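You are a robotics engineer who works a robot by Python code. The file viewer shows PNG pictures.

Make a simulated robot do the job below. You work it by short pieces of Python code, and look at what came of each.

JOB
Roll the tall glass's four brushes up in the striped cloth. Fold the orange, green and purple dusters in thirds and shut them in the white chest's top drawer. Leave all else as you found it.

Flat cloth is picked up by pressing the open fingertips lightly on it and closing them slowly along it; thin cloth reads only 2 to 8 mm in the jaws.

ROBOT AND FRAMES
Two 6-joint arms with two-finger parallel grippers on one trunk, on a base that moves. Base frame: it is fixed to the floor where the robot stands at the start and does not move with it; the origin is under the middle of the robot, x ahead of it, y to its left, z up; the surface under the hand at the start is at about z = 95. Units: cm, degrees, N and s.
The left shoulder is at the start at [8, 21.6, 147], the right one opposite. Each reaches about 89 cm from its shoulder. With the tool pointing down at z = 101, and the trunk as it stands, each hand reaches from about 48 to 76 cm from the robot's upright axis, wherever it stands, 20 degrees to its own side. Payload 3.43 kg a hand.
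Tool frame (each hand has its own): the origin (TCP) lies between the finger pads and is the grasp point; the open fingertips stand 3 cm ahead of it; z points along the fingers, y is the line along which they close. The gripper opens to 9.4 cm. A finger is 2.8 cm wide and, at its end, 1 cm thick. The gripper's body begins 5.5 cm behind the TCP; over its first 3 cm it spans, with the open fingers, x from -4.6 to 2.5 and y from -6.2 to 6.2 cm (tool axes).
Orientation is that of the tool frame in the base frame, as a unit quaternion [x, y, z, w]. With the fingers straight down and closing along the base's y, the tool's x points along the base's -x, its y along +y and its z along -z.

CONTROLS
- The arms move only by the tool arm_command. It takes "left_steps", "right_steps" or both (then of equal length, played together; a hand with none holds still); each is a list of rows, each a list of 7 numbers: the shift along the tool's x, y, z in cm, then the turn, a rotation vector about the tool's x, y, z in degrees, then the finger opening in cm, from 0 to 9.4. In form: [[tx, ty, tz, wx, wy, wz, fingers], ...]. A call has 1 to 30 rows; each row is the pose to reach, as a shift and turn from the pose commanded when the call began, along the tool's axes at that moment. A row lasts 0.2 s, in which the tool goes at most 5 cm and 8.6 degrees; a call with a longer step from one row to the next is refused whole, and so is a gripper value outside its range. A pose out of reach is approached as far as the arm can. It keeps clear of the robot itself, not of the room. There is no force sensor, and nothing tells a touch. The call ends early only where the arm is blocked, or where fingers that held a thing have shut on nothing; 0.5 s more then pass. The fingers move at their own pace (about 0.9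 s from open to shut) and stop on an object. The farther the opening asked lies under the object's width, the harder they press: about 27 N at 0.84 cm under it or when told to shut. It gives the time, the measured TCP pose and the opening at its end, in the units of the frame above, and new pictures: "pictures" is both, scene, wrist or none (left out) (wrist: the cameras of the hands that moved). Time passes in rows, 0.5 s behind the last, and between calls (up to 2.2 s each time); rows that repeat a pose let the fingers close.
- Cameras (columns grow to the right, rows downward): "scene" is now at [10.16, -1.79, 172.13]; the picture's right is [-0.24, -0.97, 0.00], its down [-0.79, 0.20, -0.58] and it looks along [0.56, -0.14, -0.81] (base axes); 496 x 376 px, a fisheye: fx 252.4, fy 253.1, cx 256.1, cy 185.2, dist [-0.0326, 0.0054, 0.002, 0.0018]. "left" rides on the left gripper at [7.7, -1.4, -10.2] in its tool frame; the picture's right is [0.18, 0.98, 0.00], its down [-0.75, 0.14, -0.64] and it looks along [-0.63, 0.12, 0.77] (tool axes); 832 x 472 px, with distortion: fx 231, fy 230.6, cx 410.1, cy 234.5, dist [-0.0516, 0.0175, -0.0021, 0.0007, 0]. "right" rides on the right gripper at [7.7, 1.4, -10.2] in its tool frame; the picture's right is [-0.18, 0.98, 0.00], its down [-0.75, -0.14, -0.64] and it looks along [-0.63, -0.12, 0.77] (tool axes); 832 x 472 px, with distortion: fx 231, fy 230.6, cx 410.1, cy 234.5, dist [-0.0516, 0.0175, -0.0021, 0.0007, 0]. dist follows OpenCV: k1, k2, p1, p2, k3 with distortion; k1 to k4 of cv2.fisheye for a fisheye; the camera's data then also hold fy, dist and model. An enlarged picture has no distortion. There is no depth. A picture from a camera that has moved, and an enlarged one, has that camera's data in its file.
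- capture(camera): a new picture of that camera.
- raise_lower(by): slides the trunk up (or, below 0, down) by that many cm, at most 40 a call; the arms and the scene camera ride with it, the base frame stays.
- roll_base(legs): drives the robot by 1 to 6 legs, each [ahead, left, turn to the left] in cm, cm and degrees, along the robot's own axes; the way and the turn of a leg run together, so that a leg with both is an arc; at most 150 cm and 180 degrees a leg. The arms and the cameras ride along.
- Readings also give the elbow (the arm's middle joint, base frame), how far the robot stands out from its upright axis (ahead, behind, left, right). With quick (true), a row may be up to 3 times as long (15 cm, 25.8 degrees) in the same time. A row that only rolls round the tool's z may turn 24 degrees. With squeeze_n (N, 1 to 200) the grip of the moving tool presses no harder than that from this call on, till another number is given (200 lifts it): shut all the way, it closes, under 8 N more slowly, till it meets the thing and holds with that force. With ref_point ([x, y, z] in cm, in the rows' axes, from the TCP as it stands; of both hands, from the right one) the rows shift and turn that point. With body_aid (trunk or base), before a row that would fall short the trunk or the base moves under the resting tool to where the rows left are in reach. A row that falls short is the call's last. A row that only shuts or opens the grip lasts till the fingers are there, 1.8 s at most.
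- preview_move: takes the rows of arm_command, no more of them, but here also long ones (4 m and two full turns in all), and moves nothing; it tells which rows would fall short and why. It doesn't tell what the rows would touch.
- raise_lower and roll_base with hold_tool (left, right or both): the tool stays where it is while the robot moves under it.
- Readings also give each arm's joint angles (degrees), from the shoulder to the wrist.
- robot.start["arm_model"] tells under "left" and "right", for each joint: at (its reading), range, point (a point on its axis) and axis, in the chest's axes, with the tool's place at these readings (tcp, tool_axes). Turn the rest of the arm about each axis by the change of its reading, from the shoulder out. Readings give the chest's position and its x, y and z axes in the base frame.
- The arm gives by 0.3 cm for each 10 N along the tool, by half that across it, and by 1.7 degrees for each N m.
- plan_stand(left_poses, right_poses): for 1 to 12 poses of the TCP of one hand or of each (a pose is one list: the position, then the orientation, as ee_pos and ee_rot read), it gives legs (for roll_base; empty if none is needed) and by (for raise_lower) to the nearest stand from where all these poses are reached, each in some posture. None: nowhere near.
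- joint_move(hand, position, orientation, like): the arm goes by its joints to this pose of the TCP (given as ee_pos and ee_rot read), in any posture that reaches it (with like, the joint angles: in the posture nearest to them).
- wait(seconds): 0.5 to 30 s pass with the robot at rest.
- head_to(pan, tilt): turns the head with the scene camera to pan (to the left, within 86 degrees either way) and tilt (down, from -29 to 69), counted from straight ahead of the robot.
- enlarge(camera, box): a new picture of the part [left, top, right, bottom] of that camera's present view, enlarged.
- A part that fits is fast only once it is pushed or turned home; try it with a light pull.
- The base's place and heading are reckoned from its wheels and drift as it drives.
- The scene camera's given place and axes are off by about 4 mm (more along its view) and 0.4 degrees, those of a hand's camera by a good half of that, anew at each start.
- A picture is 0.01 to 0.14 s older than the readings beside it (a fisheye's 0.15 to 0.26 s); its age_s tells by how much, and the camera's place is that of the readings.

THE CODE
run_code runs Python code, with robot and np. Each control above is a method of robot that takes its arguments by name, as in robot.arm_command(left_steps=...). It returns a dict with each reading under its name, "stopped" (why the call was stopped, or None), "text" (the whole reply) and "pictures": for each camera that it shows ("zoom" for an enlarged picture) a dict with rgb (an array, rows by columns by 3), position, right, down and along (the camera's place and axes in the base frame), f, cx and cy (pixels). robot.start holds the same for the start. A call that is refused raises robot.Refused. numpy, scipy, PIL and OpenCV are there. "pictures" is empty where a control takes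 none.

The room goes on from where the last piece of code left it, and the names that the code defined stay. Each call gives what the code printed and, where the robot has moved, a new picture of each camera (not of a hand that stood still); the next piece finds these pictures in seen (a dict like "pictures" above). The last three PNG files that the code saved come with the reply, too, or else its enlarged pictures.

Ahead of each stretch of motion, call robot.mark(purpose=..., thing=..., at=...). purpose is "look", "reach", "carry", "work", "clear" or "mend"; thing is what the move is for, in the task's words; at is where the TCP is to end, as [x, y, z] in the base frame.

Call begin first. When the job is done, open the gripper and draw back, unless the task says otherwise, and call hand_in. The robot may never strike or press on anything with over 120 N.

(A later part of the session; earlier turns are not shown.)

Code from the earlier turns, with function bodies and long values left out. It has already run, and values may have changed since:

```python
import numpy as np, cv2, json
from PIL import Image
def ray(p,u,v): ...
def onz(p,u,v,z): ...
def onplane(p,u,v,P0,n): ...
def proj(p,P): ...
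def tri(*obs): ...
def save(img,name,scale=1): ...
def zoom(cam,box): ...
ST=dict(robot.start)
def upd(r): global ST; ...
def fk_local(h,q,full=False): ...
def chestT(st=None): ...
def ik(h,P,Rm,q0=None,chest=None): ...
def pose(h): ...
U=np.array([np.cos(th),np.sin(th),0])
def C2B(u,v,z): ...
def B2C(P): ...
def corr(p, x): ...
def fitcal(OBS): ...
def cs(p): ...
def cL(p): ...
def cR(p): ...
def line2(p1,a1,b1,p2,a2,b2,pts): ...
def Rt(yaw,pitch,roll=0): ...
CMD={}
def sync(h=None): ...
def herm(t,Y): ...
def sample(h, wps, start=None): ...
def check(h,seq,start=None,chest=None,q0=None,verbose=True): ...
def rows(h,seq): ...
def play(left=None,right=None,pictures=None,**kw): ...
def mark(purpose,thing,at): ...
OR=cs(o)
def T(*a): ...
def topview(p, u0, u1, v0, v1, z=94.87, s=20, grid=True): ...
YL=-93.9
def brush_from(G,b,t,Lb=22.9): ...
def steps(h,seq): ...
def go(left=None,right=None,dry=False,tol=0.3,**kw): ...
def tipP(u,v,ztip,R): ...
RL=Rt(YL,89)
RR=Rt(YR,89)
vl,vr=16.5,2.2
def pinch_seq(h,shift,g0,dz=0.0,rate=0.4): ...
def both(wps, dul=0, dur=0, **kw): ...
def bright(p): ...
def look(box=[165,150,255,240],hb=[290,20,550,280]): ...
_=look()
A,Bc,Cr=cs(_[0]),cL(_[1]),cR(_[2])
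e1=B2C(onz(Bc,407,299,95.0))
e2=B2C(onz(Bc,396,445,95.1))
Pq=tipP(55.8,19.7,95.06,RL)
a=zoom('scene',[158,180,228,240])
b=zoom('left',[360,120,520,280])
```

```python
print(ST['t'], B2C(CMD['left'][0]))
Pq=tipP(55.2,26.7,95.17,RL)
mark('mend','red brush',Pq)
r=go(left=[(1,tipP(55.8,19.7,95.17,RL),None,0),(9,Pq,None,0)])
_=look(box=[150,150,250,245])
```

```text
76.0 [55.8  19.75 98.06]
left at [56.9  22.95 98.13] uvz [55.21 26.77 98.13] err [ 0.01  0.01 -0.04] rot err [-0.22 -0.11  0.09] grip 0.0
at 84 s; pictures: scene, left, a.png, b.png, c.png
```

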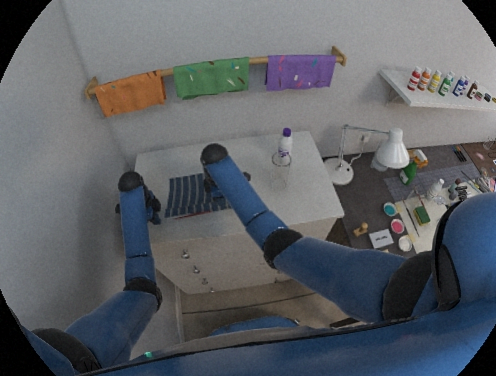

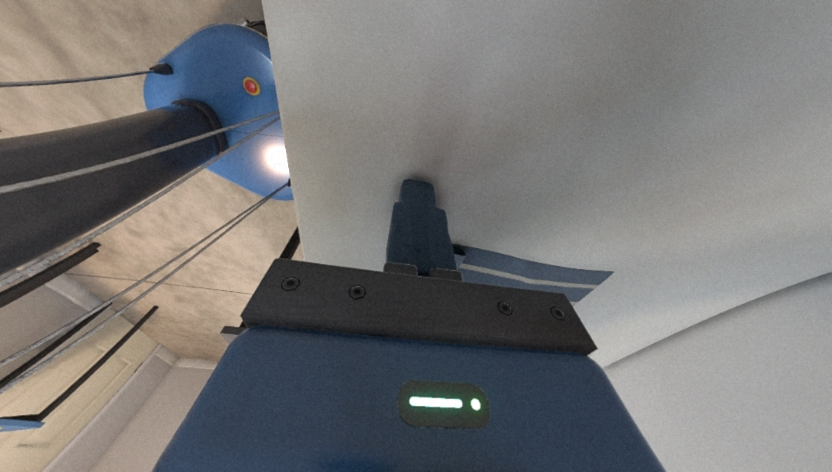

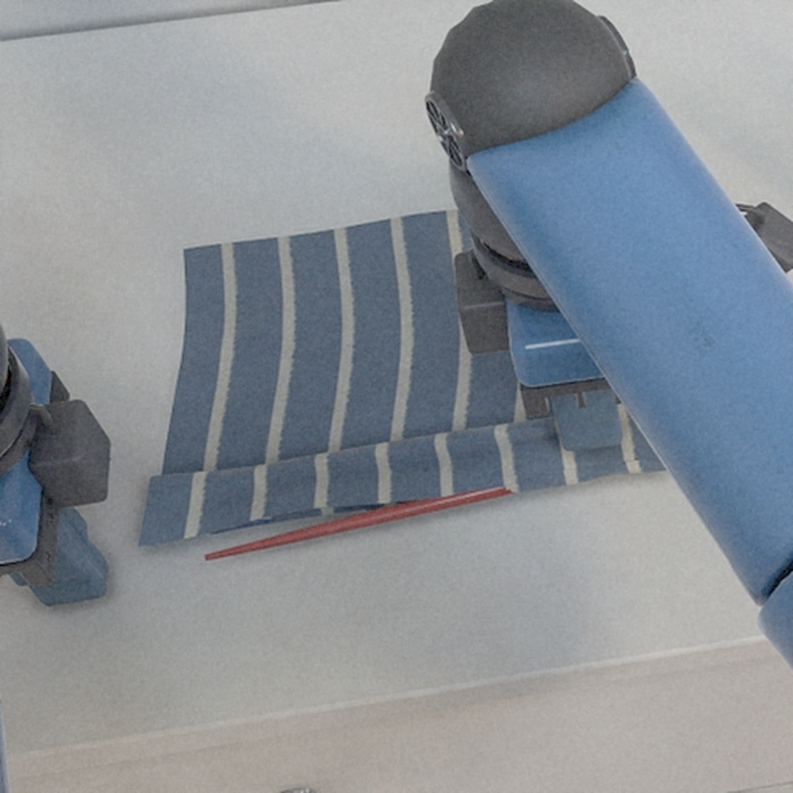

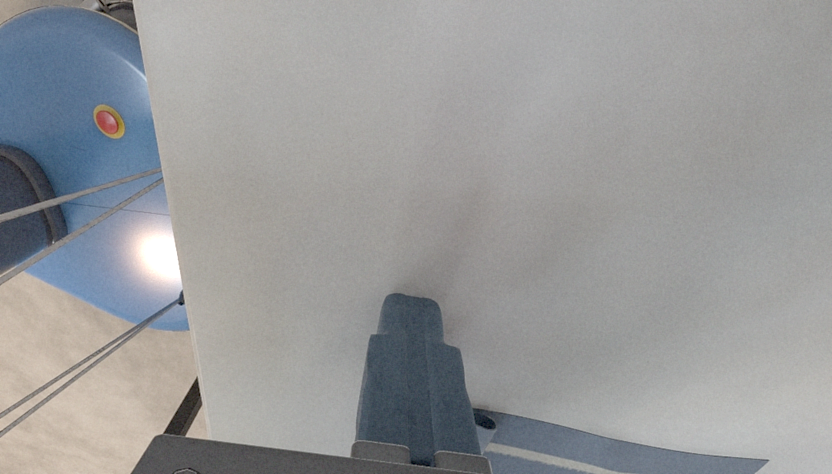

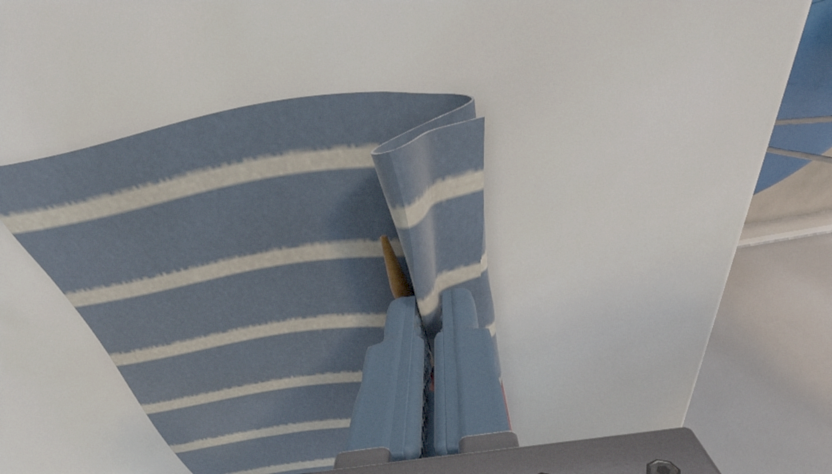

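```python
a=zoom('scene',[158,180,228,240]);A=cs(a);save(bright(a),'a.png',2)
save(topview(A,51,66,-2,27,z=95.2,s=32),'b.png')
```

```text
at 87 s; pictures: a.png, b.png
```

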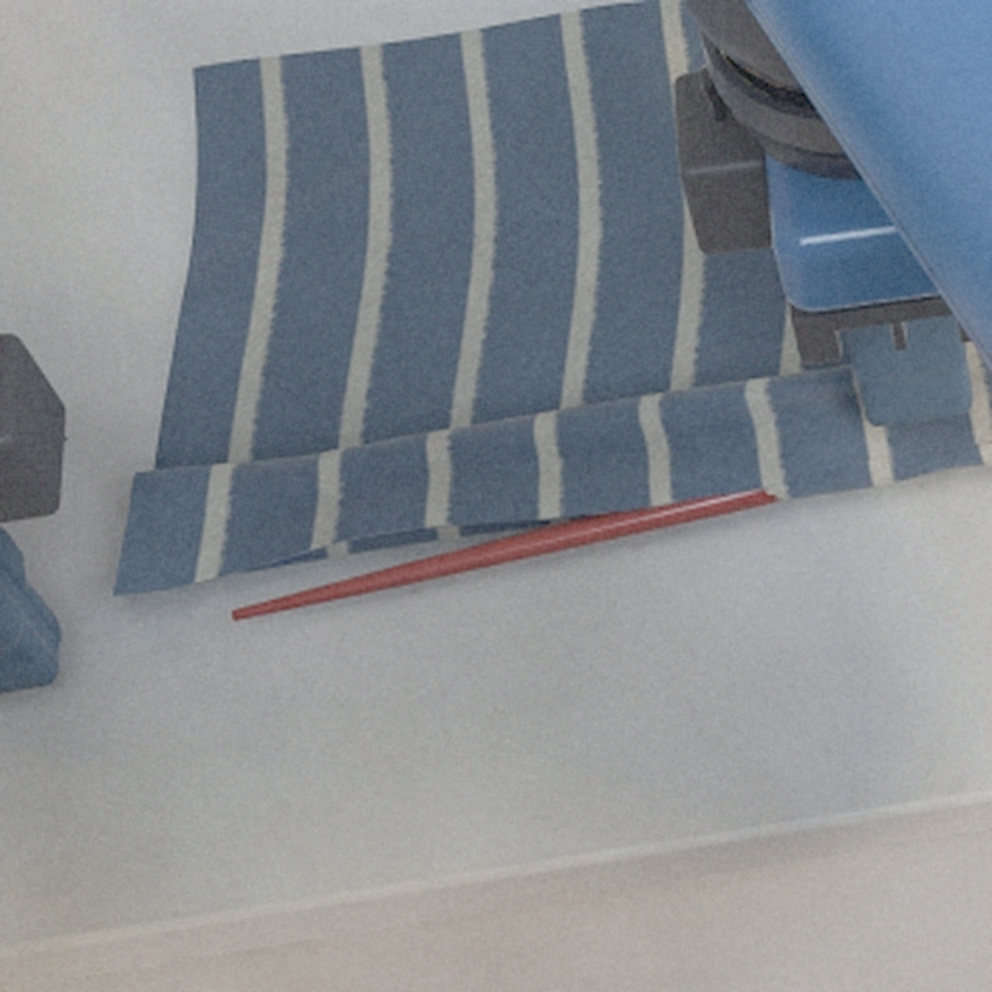

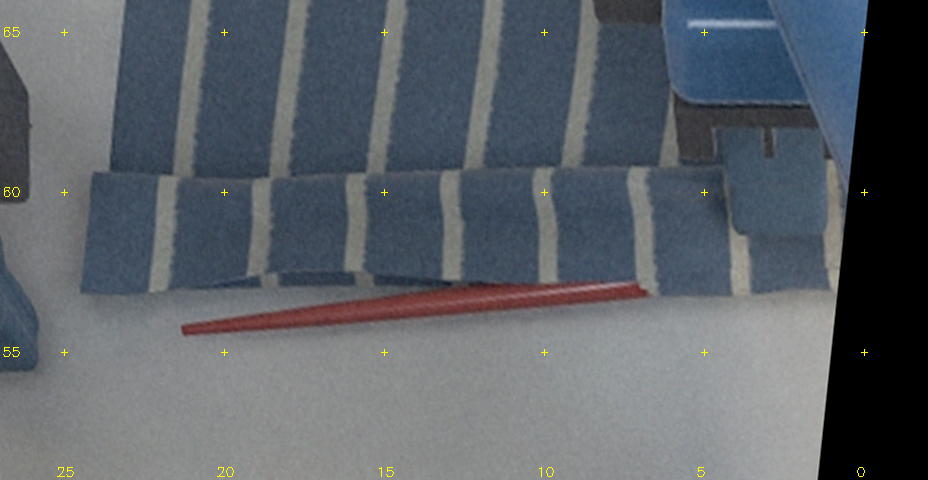

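```python
import os,glob
fs=sorted(glob.glob('*'));print(fs)
```

```text
['a.png', 'b.png', 'c.png', 'g2.png', 'lc.png', 'now.json', 'pics', 'printed.txt', 'r.png', 'rc.png']
at 87 s; pictures: none, as the robot has not moved
```

```python
print(sorted(os.listdir('pics')))
```

```text
['000_left.json', '000_left.png', '000_right.json', '000_right.png', '000_scene.json', '000_scene.png', '001_left.json', '001_left.png', '001_right.json', '001_right.png', '001_scene.json', '001_scene.png', '002_zoom.json', '002_zoom.png', '003_zoom.json', '003_zoom.png', '004_zoom.json', '004_zoom.png', '005_zoom.json', '005_zoom.png', '006_zoom.json', '006_zoom.png', '007_zoom.json', '007_zoom.png', '008_zoom.json', '008_zoom.png', '009_zoom.json', '009_zoom.png', '010_zoom.json', '010_zoom.png', '011_zoom.json', '011_zoom.png', '012_zoom.json', '012_zoom.png', '013_zoom.json', '013_zoom.png', '014_zoom.json', '014_zoom.png', '015_zoom.json', '015_zoom.png', '016_zoom.json', '016_zoom.png', '018_left.json', '018_left.png', '018_right.json', '018_right.png', '018_scene.json', '018_scene.png', '019_zoom.json', '019_zoom.png', '020_zoom.json', '020_zoom.png', '021_zoom.json', '021_zoom.png', '022_zoom.json', '022_zoom.png', '024_zoom.json', '024_zoom.png', '025_left.json', '025_left.png', '025_right.json', '025_right.png', '025_scene.json', '025_scene.png', '026_right.json', '026_right.png', '027_zoom.json', '027_zoom.png', '028_zoom.json', '028_zoom.png', '030_zoom.json', '030_zoom.png', '031_left.json', '031_left.png', '031_right.json', '031_right.png', '031_scene.json', '031_scene.png', '033_zoom.json', '033_zoom.png', '034_left.json', '034_left.png', '034_right.json', '034_right.png', '034_scene.json', '034_scene.png', '035_zoom.json', '035_zoom.png', '036_zoom.json', '036_zoom.png',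 '038_zoom.json', '038_zoom.png', '039_zoom.json', '039_zoom.png', '040_left.json', '040_left.png', '040_right.json', '040_right.png', '040_scene.json', '040_scene.png', '042_left.json', '042_left.png', '042_right.json', '042_right.png', '042_scene.json', '042_scene.png', '044_zoom.json', '044_zoom.png', '045_zoom.json', '045_zoom.png', '046_left.json', '046_left.png', '046_right.json', '046_right.png', '046_scene.json', '046_scene.png', '047_zoom.json', '047_zoom.png', '048_zoom.json', '048_zoom.png', '050_zoom.json', '050_zoom.png', '051_zoom.json', '051_zoom.png', '052_zoom.json', '052_zoom.png', '053_left.json', '053_left.png', '053_right.json', '053_right.png', '053_scene.json', '053_scene.png', '055_left.json', '055_left.png', '055_right.json', '055_right.png', '055_scene.json', '055_scene.png', '058_zoom.json', '058_zoom.png', '059_left.json', '059_left.png', '059_right.json', '059_right.png', '059_scene.json', '059_scene.png', '061_left.json', '061_left.png', '061_right.json', '061_right.png', '061_scene.json', '061_scene.png', '063_zoom.json', '063_zoom.png', '064_left.json', '064_left.png', '064_right.json', '064_right.png', '064_scene.json', '064_scene.png', '066_left.json', '066_left.png', '066_right.json', '066_right.png', '066_scene.json', '066_scene.png', '068_zoom.json', '068_zoom.png', '069_left.json', '069_left.png', '069_right.json', '069_right.png', '069_scene.json', '069_scene.png', '071_zoom.json', '071_zoom.png', '072_zoom.json', '072_zoom.png', '073_zoom.json', '073_zoom.png', '074_left.json', '074_left.png', '074_right.json', '074_right.png', '074_scene.json', '074_scene.png', '075_zoom.json', '075_zoom.png', '076_zoom.json', '076_zoom.png', '077_zoom.json', '077_zoom.png', '078_left.json', '078_left.png', '079_right.json', '079_right.png', '080_zoom.json',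 '080_zoom.png', '082_zoom.json', '082_zoom.png', '083_zoom.json', '083_zoom.png', '084_zoom.json', '084_zoom.png', '085_left.json', '085_left.png', '085_right.json', '085_right.png', '085_scene.json', '085_scene.png', '087_left.json', '087_left.png', '087_right.json', '087_right.png', '087_scene.json', '087_scene.png', '088_zoom.json', '088_zoom.png', '089_zoom.json', '089_zoom.png', '091_zoom.json', '091_zoom.png', '092_zoom.json', '092_zoom.png', '093_zoom.json', '093_zoom.png', '094_left.json', '094_left.png', '094_right.json', '094_right.png', '094_scene.json', '094_scene.png', '095_zoom.json', '095_zoom.png']
at 87 s; pictures: none, as the robot has not moved
```

```python
def crop(n,box,s=5):
    im=Image.open('pics/'+n).convert('RGB').crop(box);im=im.resize((im.width*s,im.height*s),Image.BICUBIC)
    return np.clip((np.array(im)/255.)**.55*300,0,255)
A1=np.vstack([np.hstack([crop('061_left.png',(345,110,505,210),4),crop('064_left.png',(350,110,510,210),4)]),np.hstack([crop('066_left.png',(420,125,580,225),4),crop('069_left.png',(380,110,540,210),4)])])
save(A1,'a.png')
```

```text
at 87 s; pictures: a.png
```

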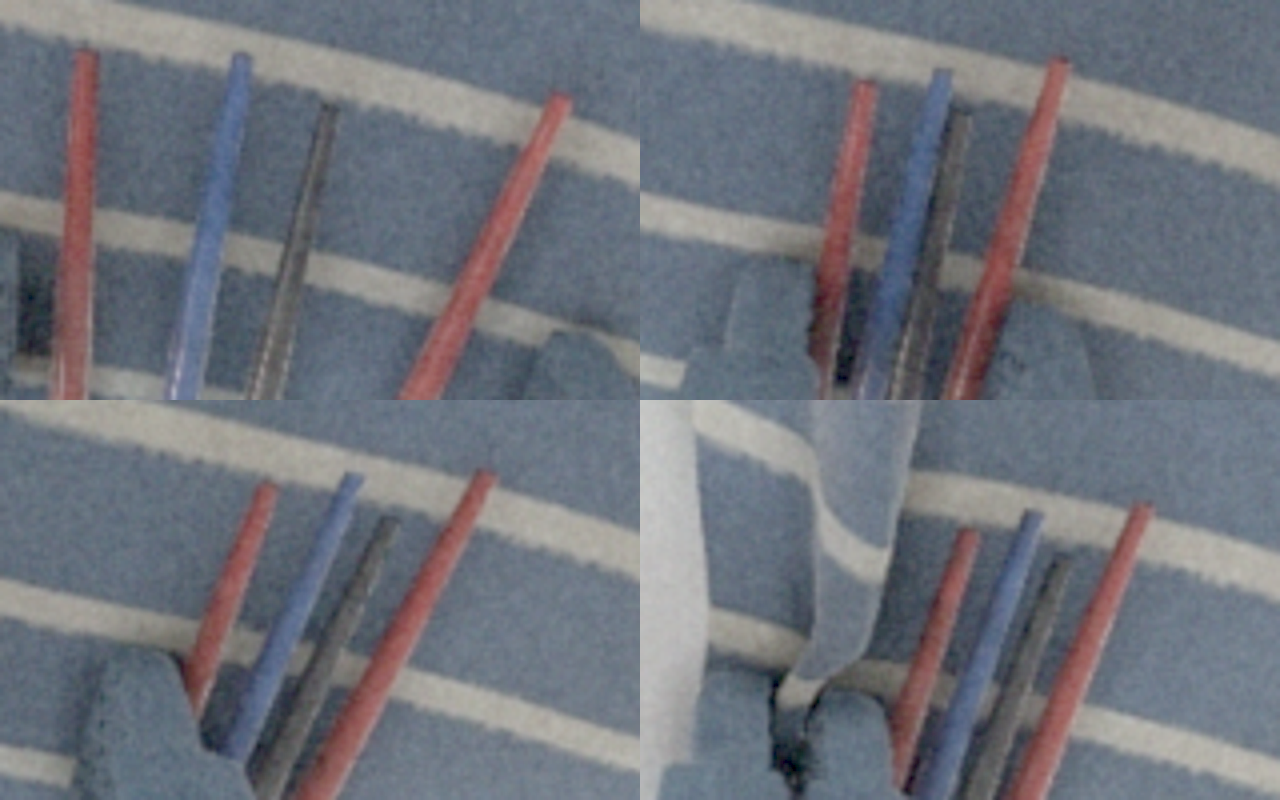

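```python
print('room corner',[B2C(onplane(OR,*q,C2B(93,0,0),U)) for q in [(5,45),(310,494)]])
g_=1.6;off=g_/2+0.45     # far fingertip centre
def onbrush(v,z): return tipP(56.45-0.085*(v-13)-off-0.05,v,z,RL)
mark('mend','red brush',onbrush(24,95.5))
r=go(left=[(2,tipP(54.8,26,97.2,RL),None,0.8),(6,onbrush(13.2,97.0),None,g_),(4,onbrush(13,95.62),None,g_)])
_=look(box=[150,150,250,245])
```

```text
room corner [array([ 93.  ,  47.34, 147.02]), array([93.  , 47.53, 92.52])]
left at [55.96  9.29 98.69] uvz [55.2  13.07 98.69] err [0.05 0.02 0.07] rot err [0.11 0.04 0.09] grip 1.59
at 92 s; pictures: scene, left, a.png, b.png, c.png
```

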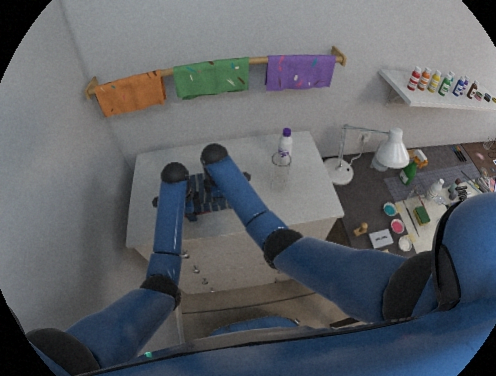

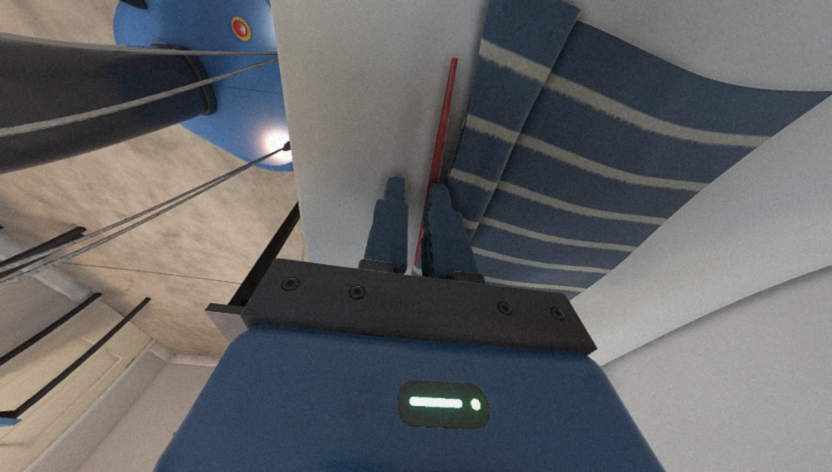

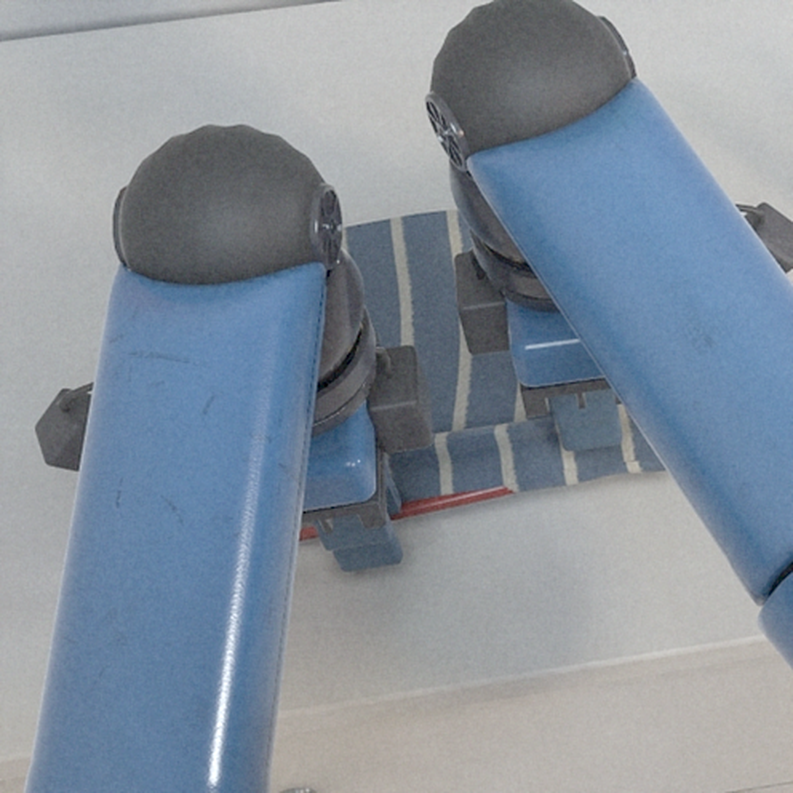

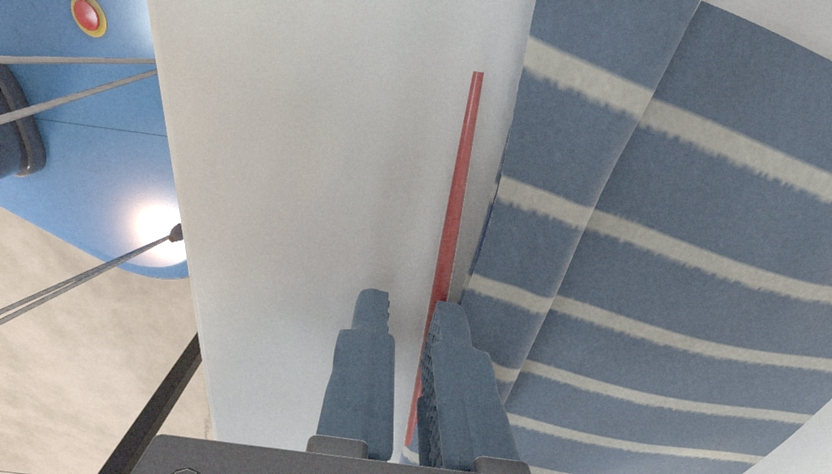

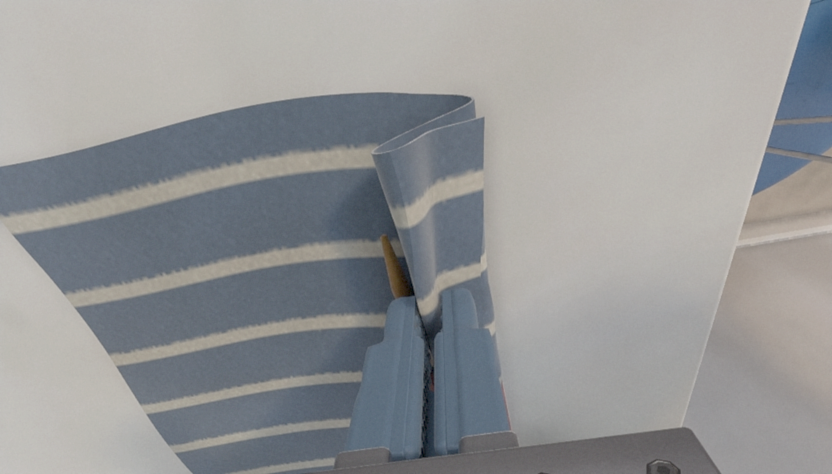

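```python
r=go(left=[(1,onbrush(13,95.5),None,g_),(14,onbrush(24,95.5),None,g_)])
_=look(box=[140,150,250,245])
```

```text
left at [55.74 20.31 98.5 ] uvz [54.23 24.05 98.5 ] err [0.01 0.   0.  ] rot err [0.03 0.13 0.09] grip 1.59
at 98 s; pictures: scene, left, a.png, b.png, c.png
```

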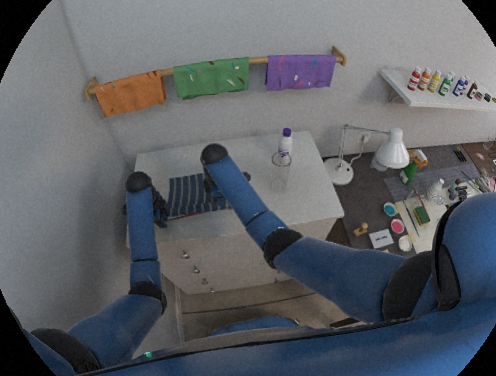

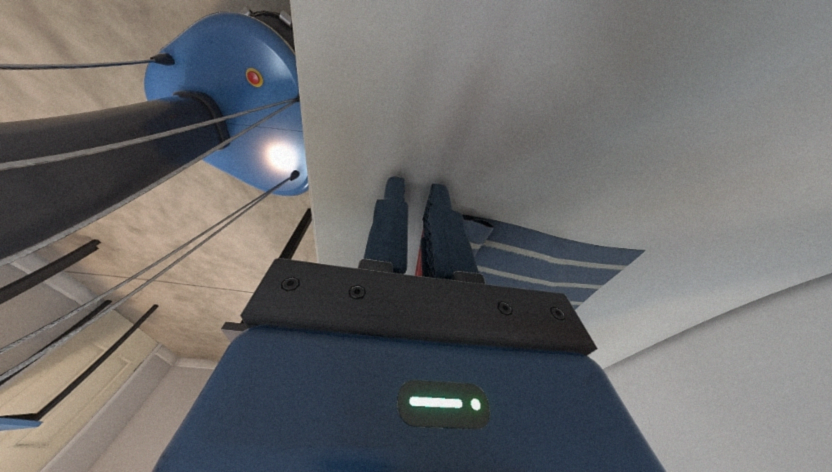

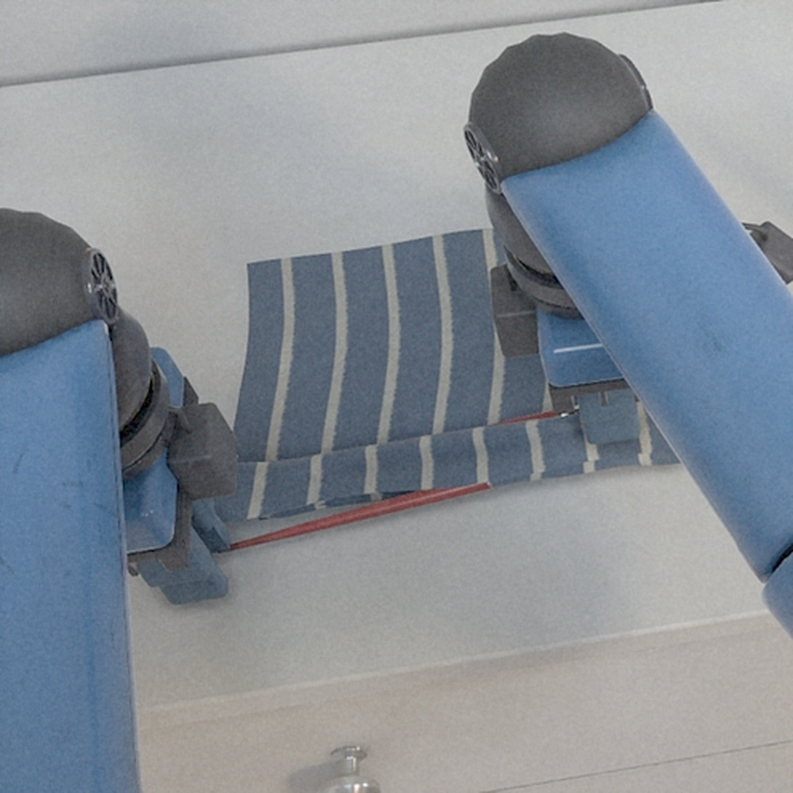

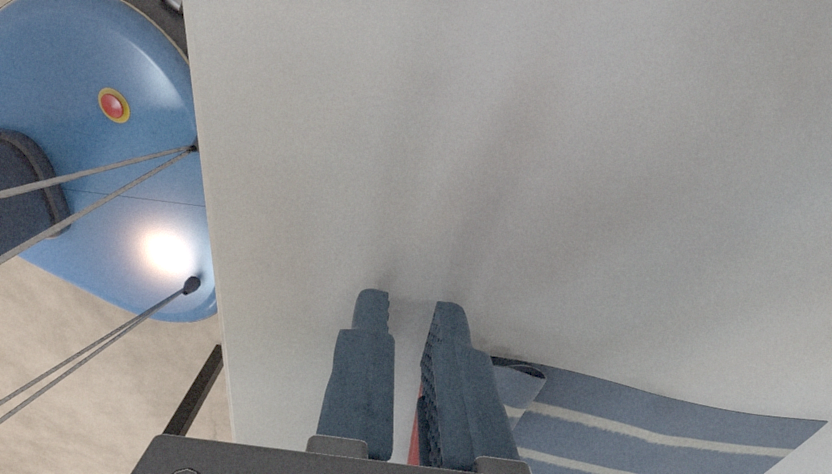

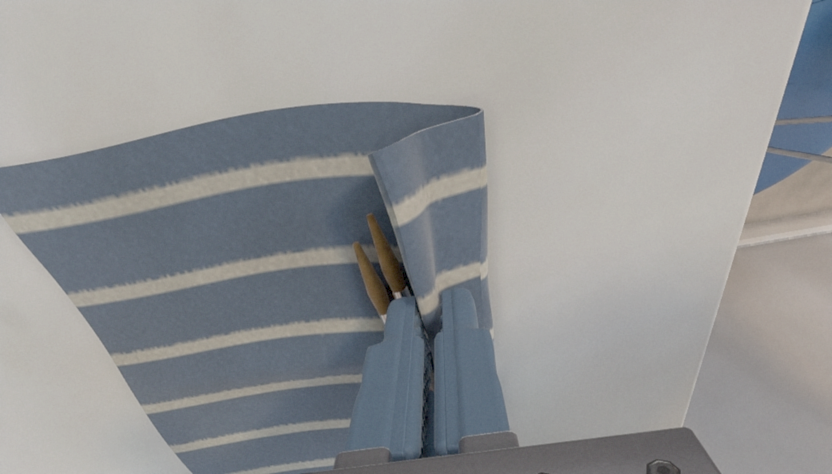

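```python
a=zoom('scene',[158,180,228,240]);A=cs(a);save(bright(a),'a.png',2)
save(topview(A,51,66,-2,27,z=95.2,s=32),'b.png')
```

```text
at 98 s; pictures: a.png, b.png
```

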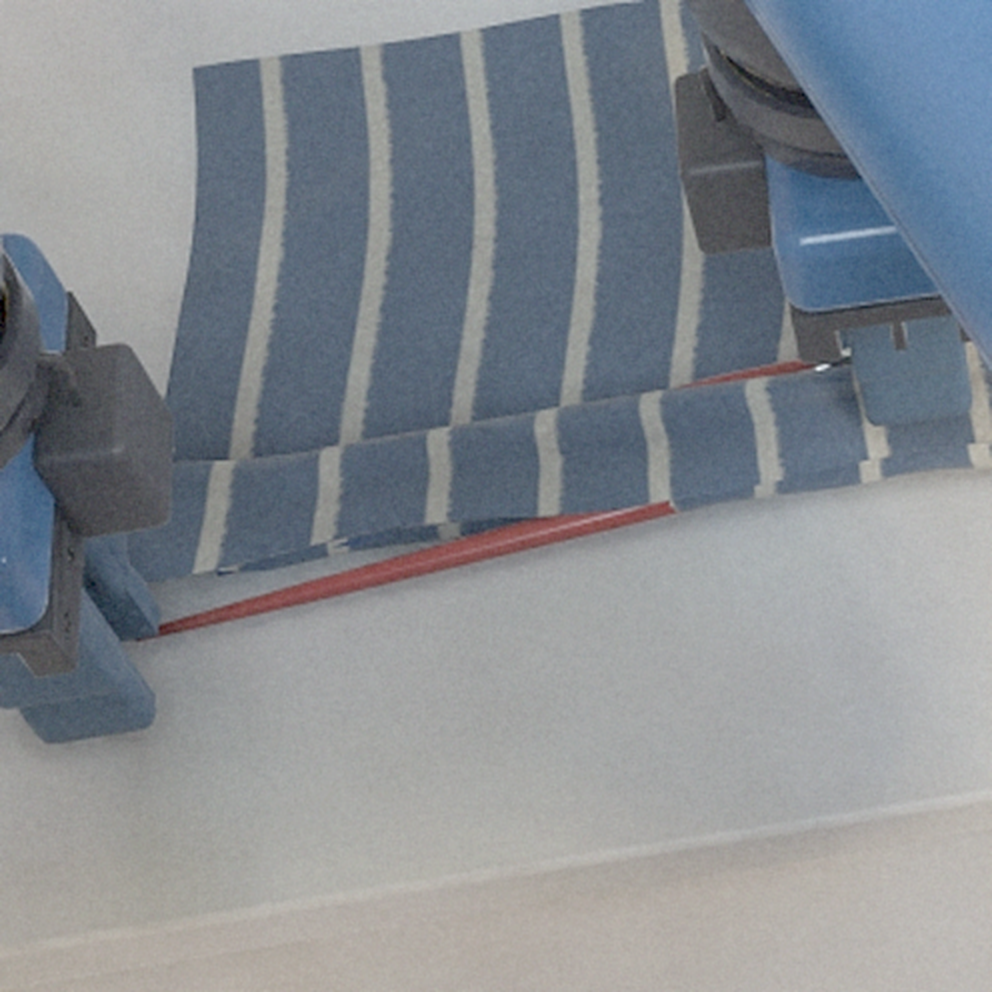

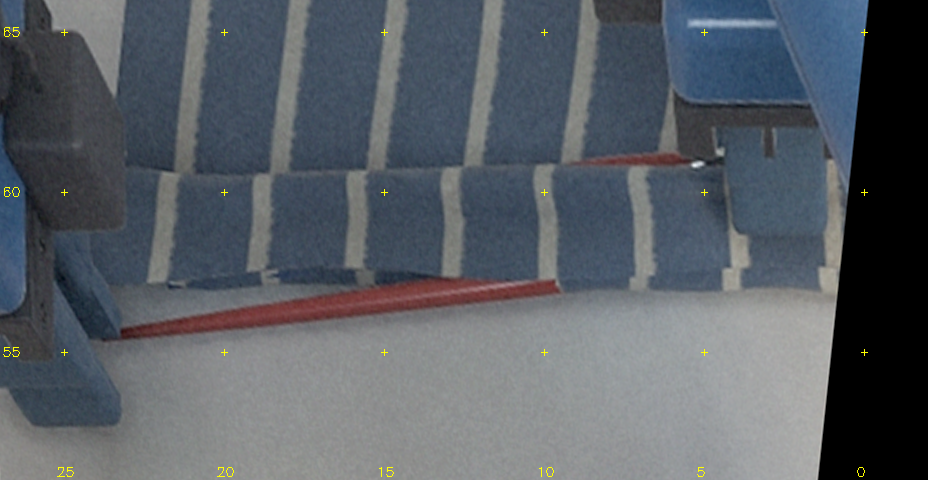

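```python
Rh=Rt(YL+6,89)
def hl(v,z,b=0): return tipP(55.55-0.105*(v-23.5)+b,v,z,Rh)
mark('mend','red brush',hl(22.3,95.13))
r=go(left=[(3,hl(26.5,96.0,-0.3),Rh,1.5),(2,hl(26.6,95.16,-0.2),None,1.5),(6,hl(22.2,95.14,-0.35),None,1.5),(1,None,None,0),(2,None,None,0)],squeeze_n=200)
_=look(box=[140,150,250,245],hb=[340,120,520,280])
```

```text
left at [56.77 18.5  98.13] uvz [55.38 22.32 98.13] err [ 0.05  0.06 -0.01] rot err [0.11 0.1  0.01] grip 0.26
at 101 s; pictures: scene, left, a.png, b.png, c.png
```

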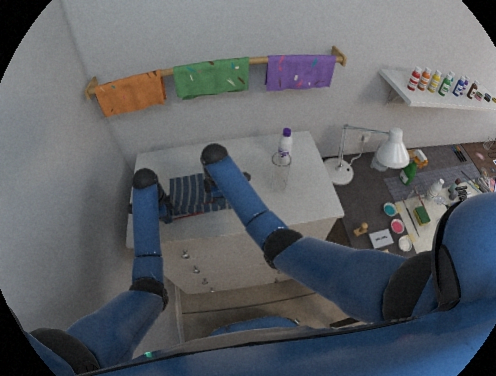

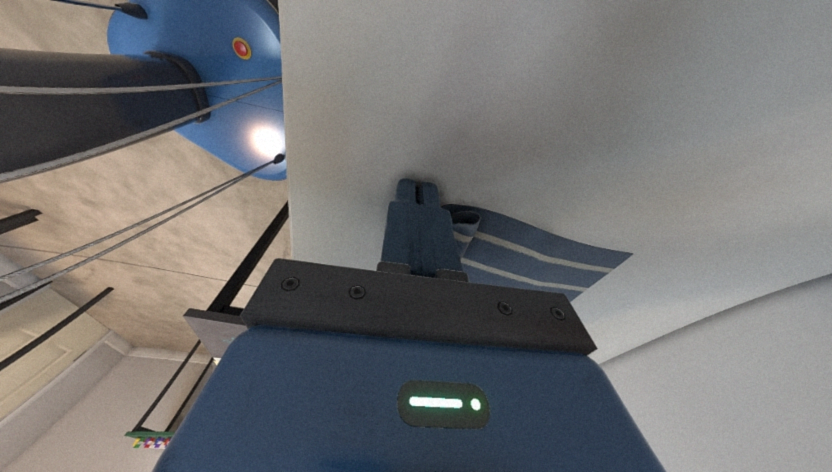

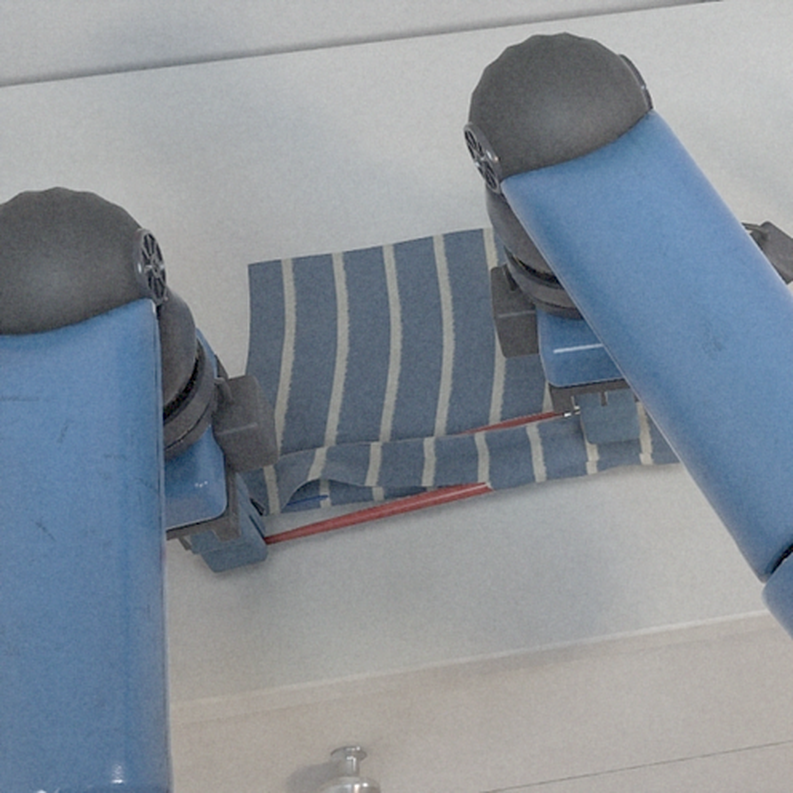

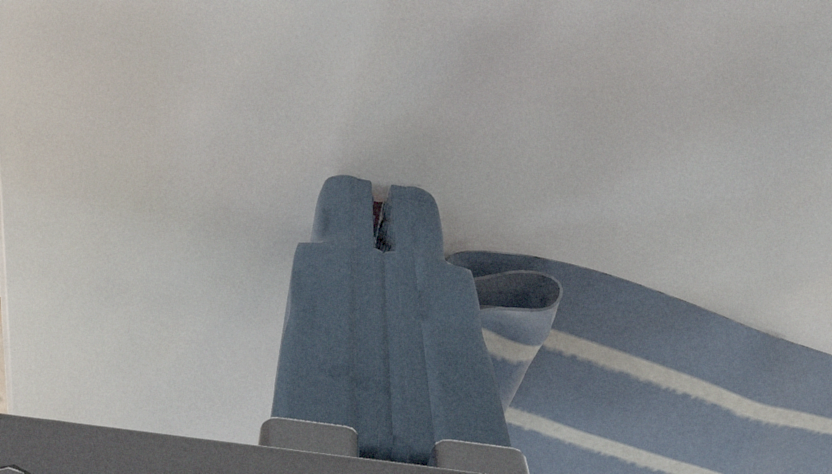

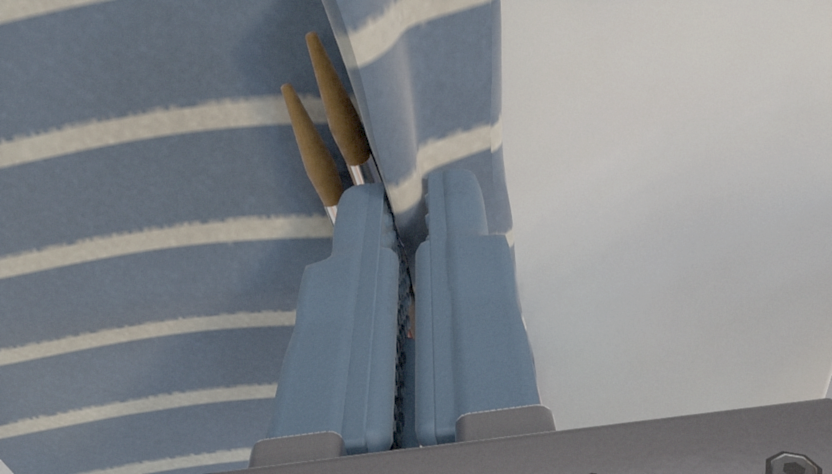

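```python
mark('mend','red brush',hl(31,95.25,-0.35))
r=go(left=[(14,hl(31,95.22,-0.45),None,0)])
_=look(box=[140,150,250,245],hb=[290,20,550,280])
```

```text
left at [56.31 27.32 98.23] uvz [54.32 31.09 98.23] err [0.02 0.03 0.01] rot err [0.11 0.1  0.01] grip 0.26
at 104 s; pictures: scene, left, a.png, b.png, c.png
```

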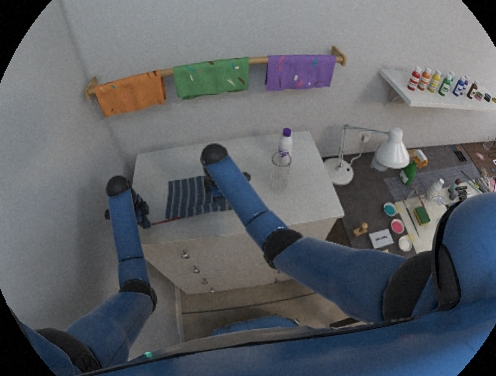

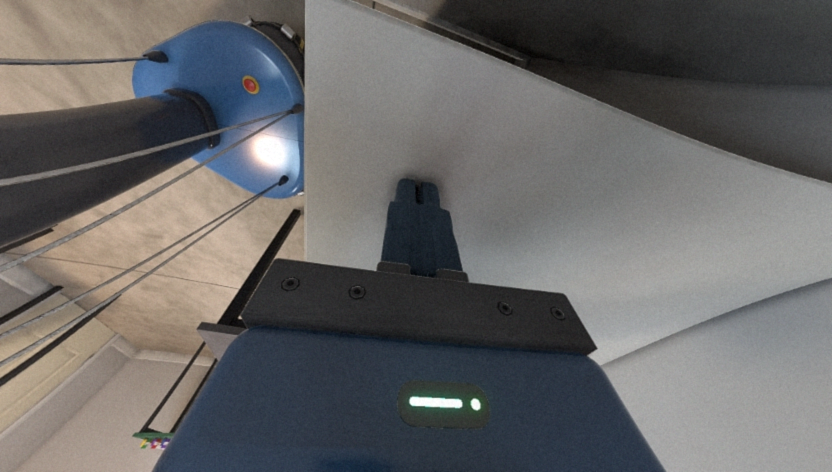

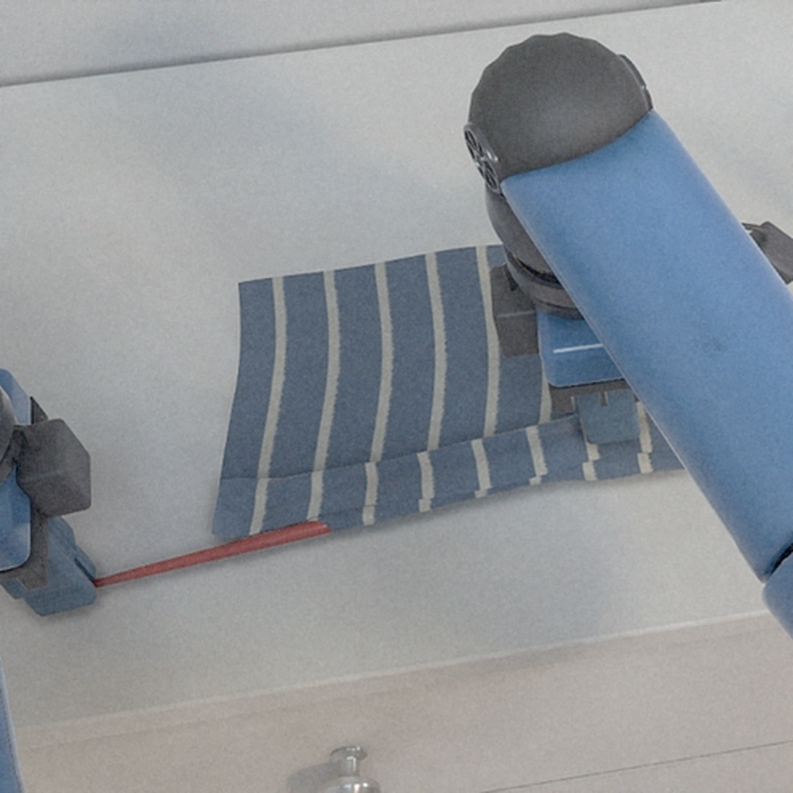

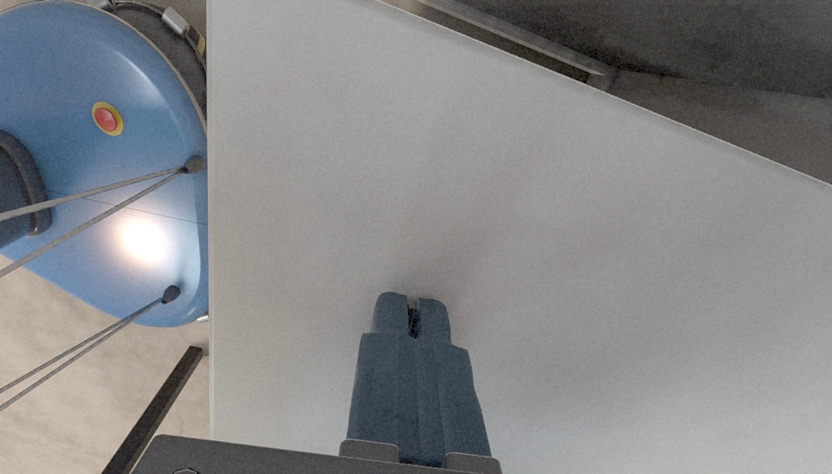

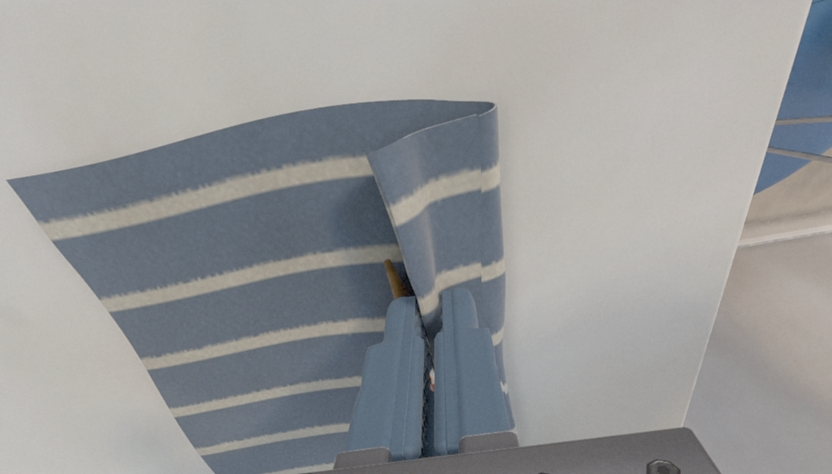

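```python
a=zoom('scene',[145,165,235,245]);A=cs(a)
save(topview(A,50,78,-4,34,z=95.2,s=26),'b.png')
```

```text
at 104 s; pictures: b.png
```

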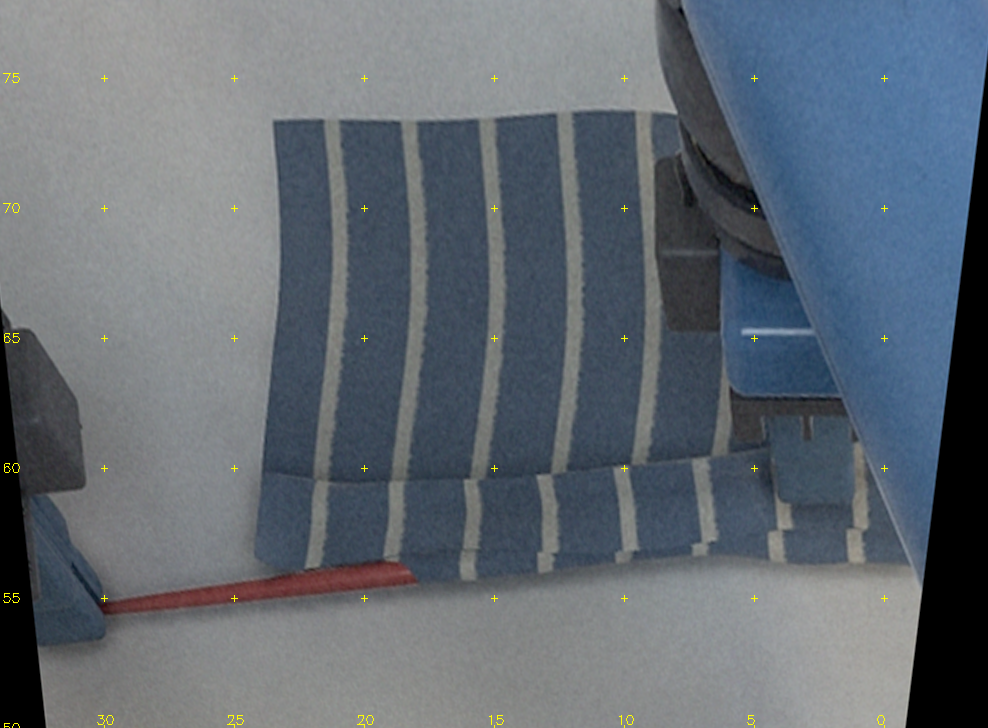

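```python
def hl2(v,z,b=0): return tipP(54.45-0.09*(v-31)+b,v,z,Rh)
mark('mend','red brush',hl2(35.3,95.3))
r=go(left=[(7,hl2(35.3,95.25),None,0),(2,None,None,1.7),(7,hl2(26.6,95.2),None,1.7),(1,None,None,0),(2,None,None,0)])
if r['left_grip_width']>0.35:
    r=go(left=[(12,hl2(35.6,95.35),None,0)])
a=zoom('scene',[135,165,235,250]);A=cs(a)
save(topview(A,50,78,-4,38,z=95.2,s=24),'b.png')
```

```text
left at [56.54 22.94 98.13] uvz [54.85 26.73 98.13] err [ 0.01  0.08 -0.07] rot err [0.11 0.1  0.17] grip 0.63
left at [56.36 31.54 98.19] uvz [54.08 35.3  98.19] err [ 0.03 -0.35 -0.16] rot err [1.   0.2  0.17] grip 0.63
at 113 s; pictures: scene, left, b.png
```

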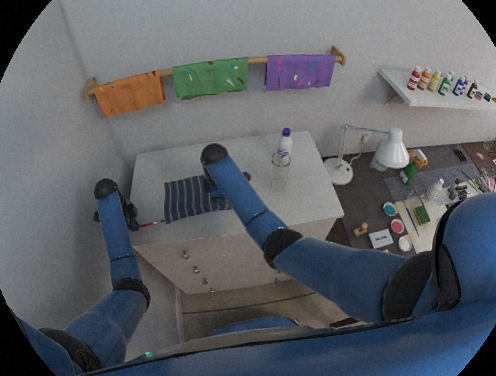

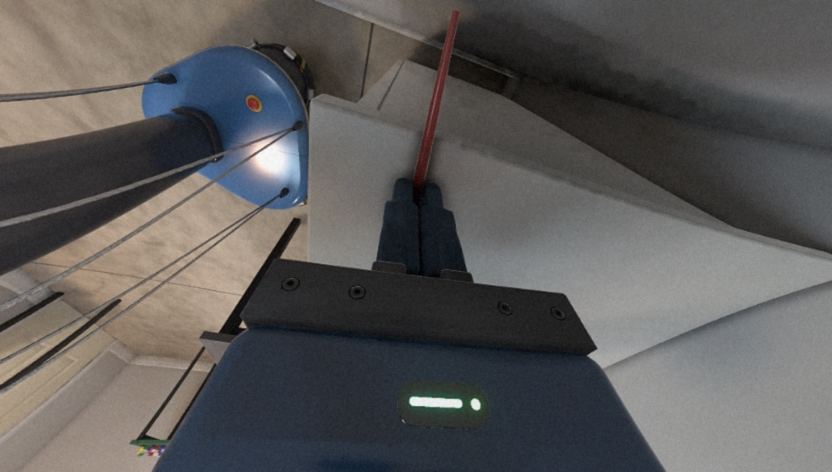

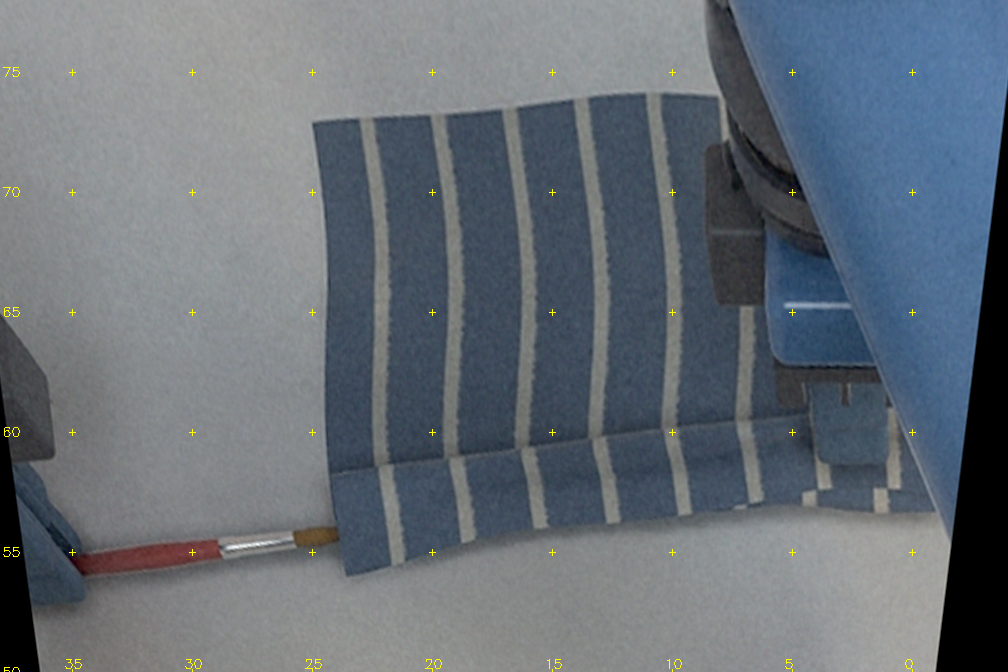

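```python
vr=-0.6
Pl=hl2(34.5,95.4)
mark('mend','red brush',Pl)
r=go(left=[(2,Pl,None,0),(5,None,None,0)],right=[(7,tipP(58.8,vr,96.8,RR),None,0)])
a=zoom('scene',[135,165,245,250]);A=cs(a)
save(topview(A,50,78,-6,38,z=95.2,s=24),'b.png')
```

```text
left at [56.35 30.85 98.34] uvz [54.12 34.61 98.34] err [-0.    0.06 -0.06] rot err [0.1  0.26 0.17] grip 0.63
right at [58.55 -4.62 99.74] uvz [58.73 -0.63 99.74] err [-0.07  0.03 -0.06] rot err [-0.18  0.2   0.09] grip 0.78
at 114 s; pictures: scene, right, left, b.png
```

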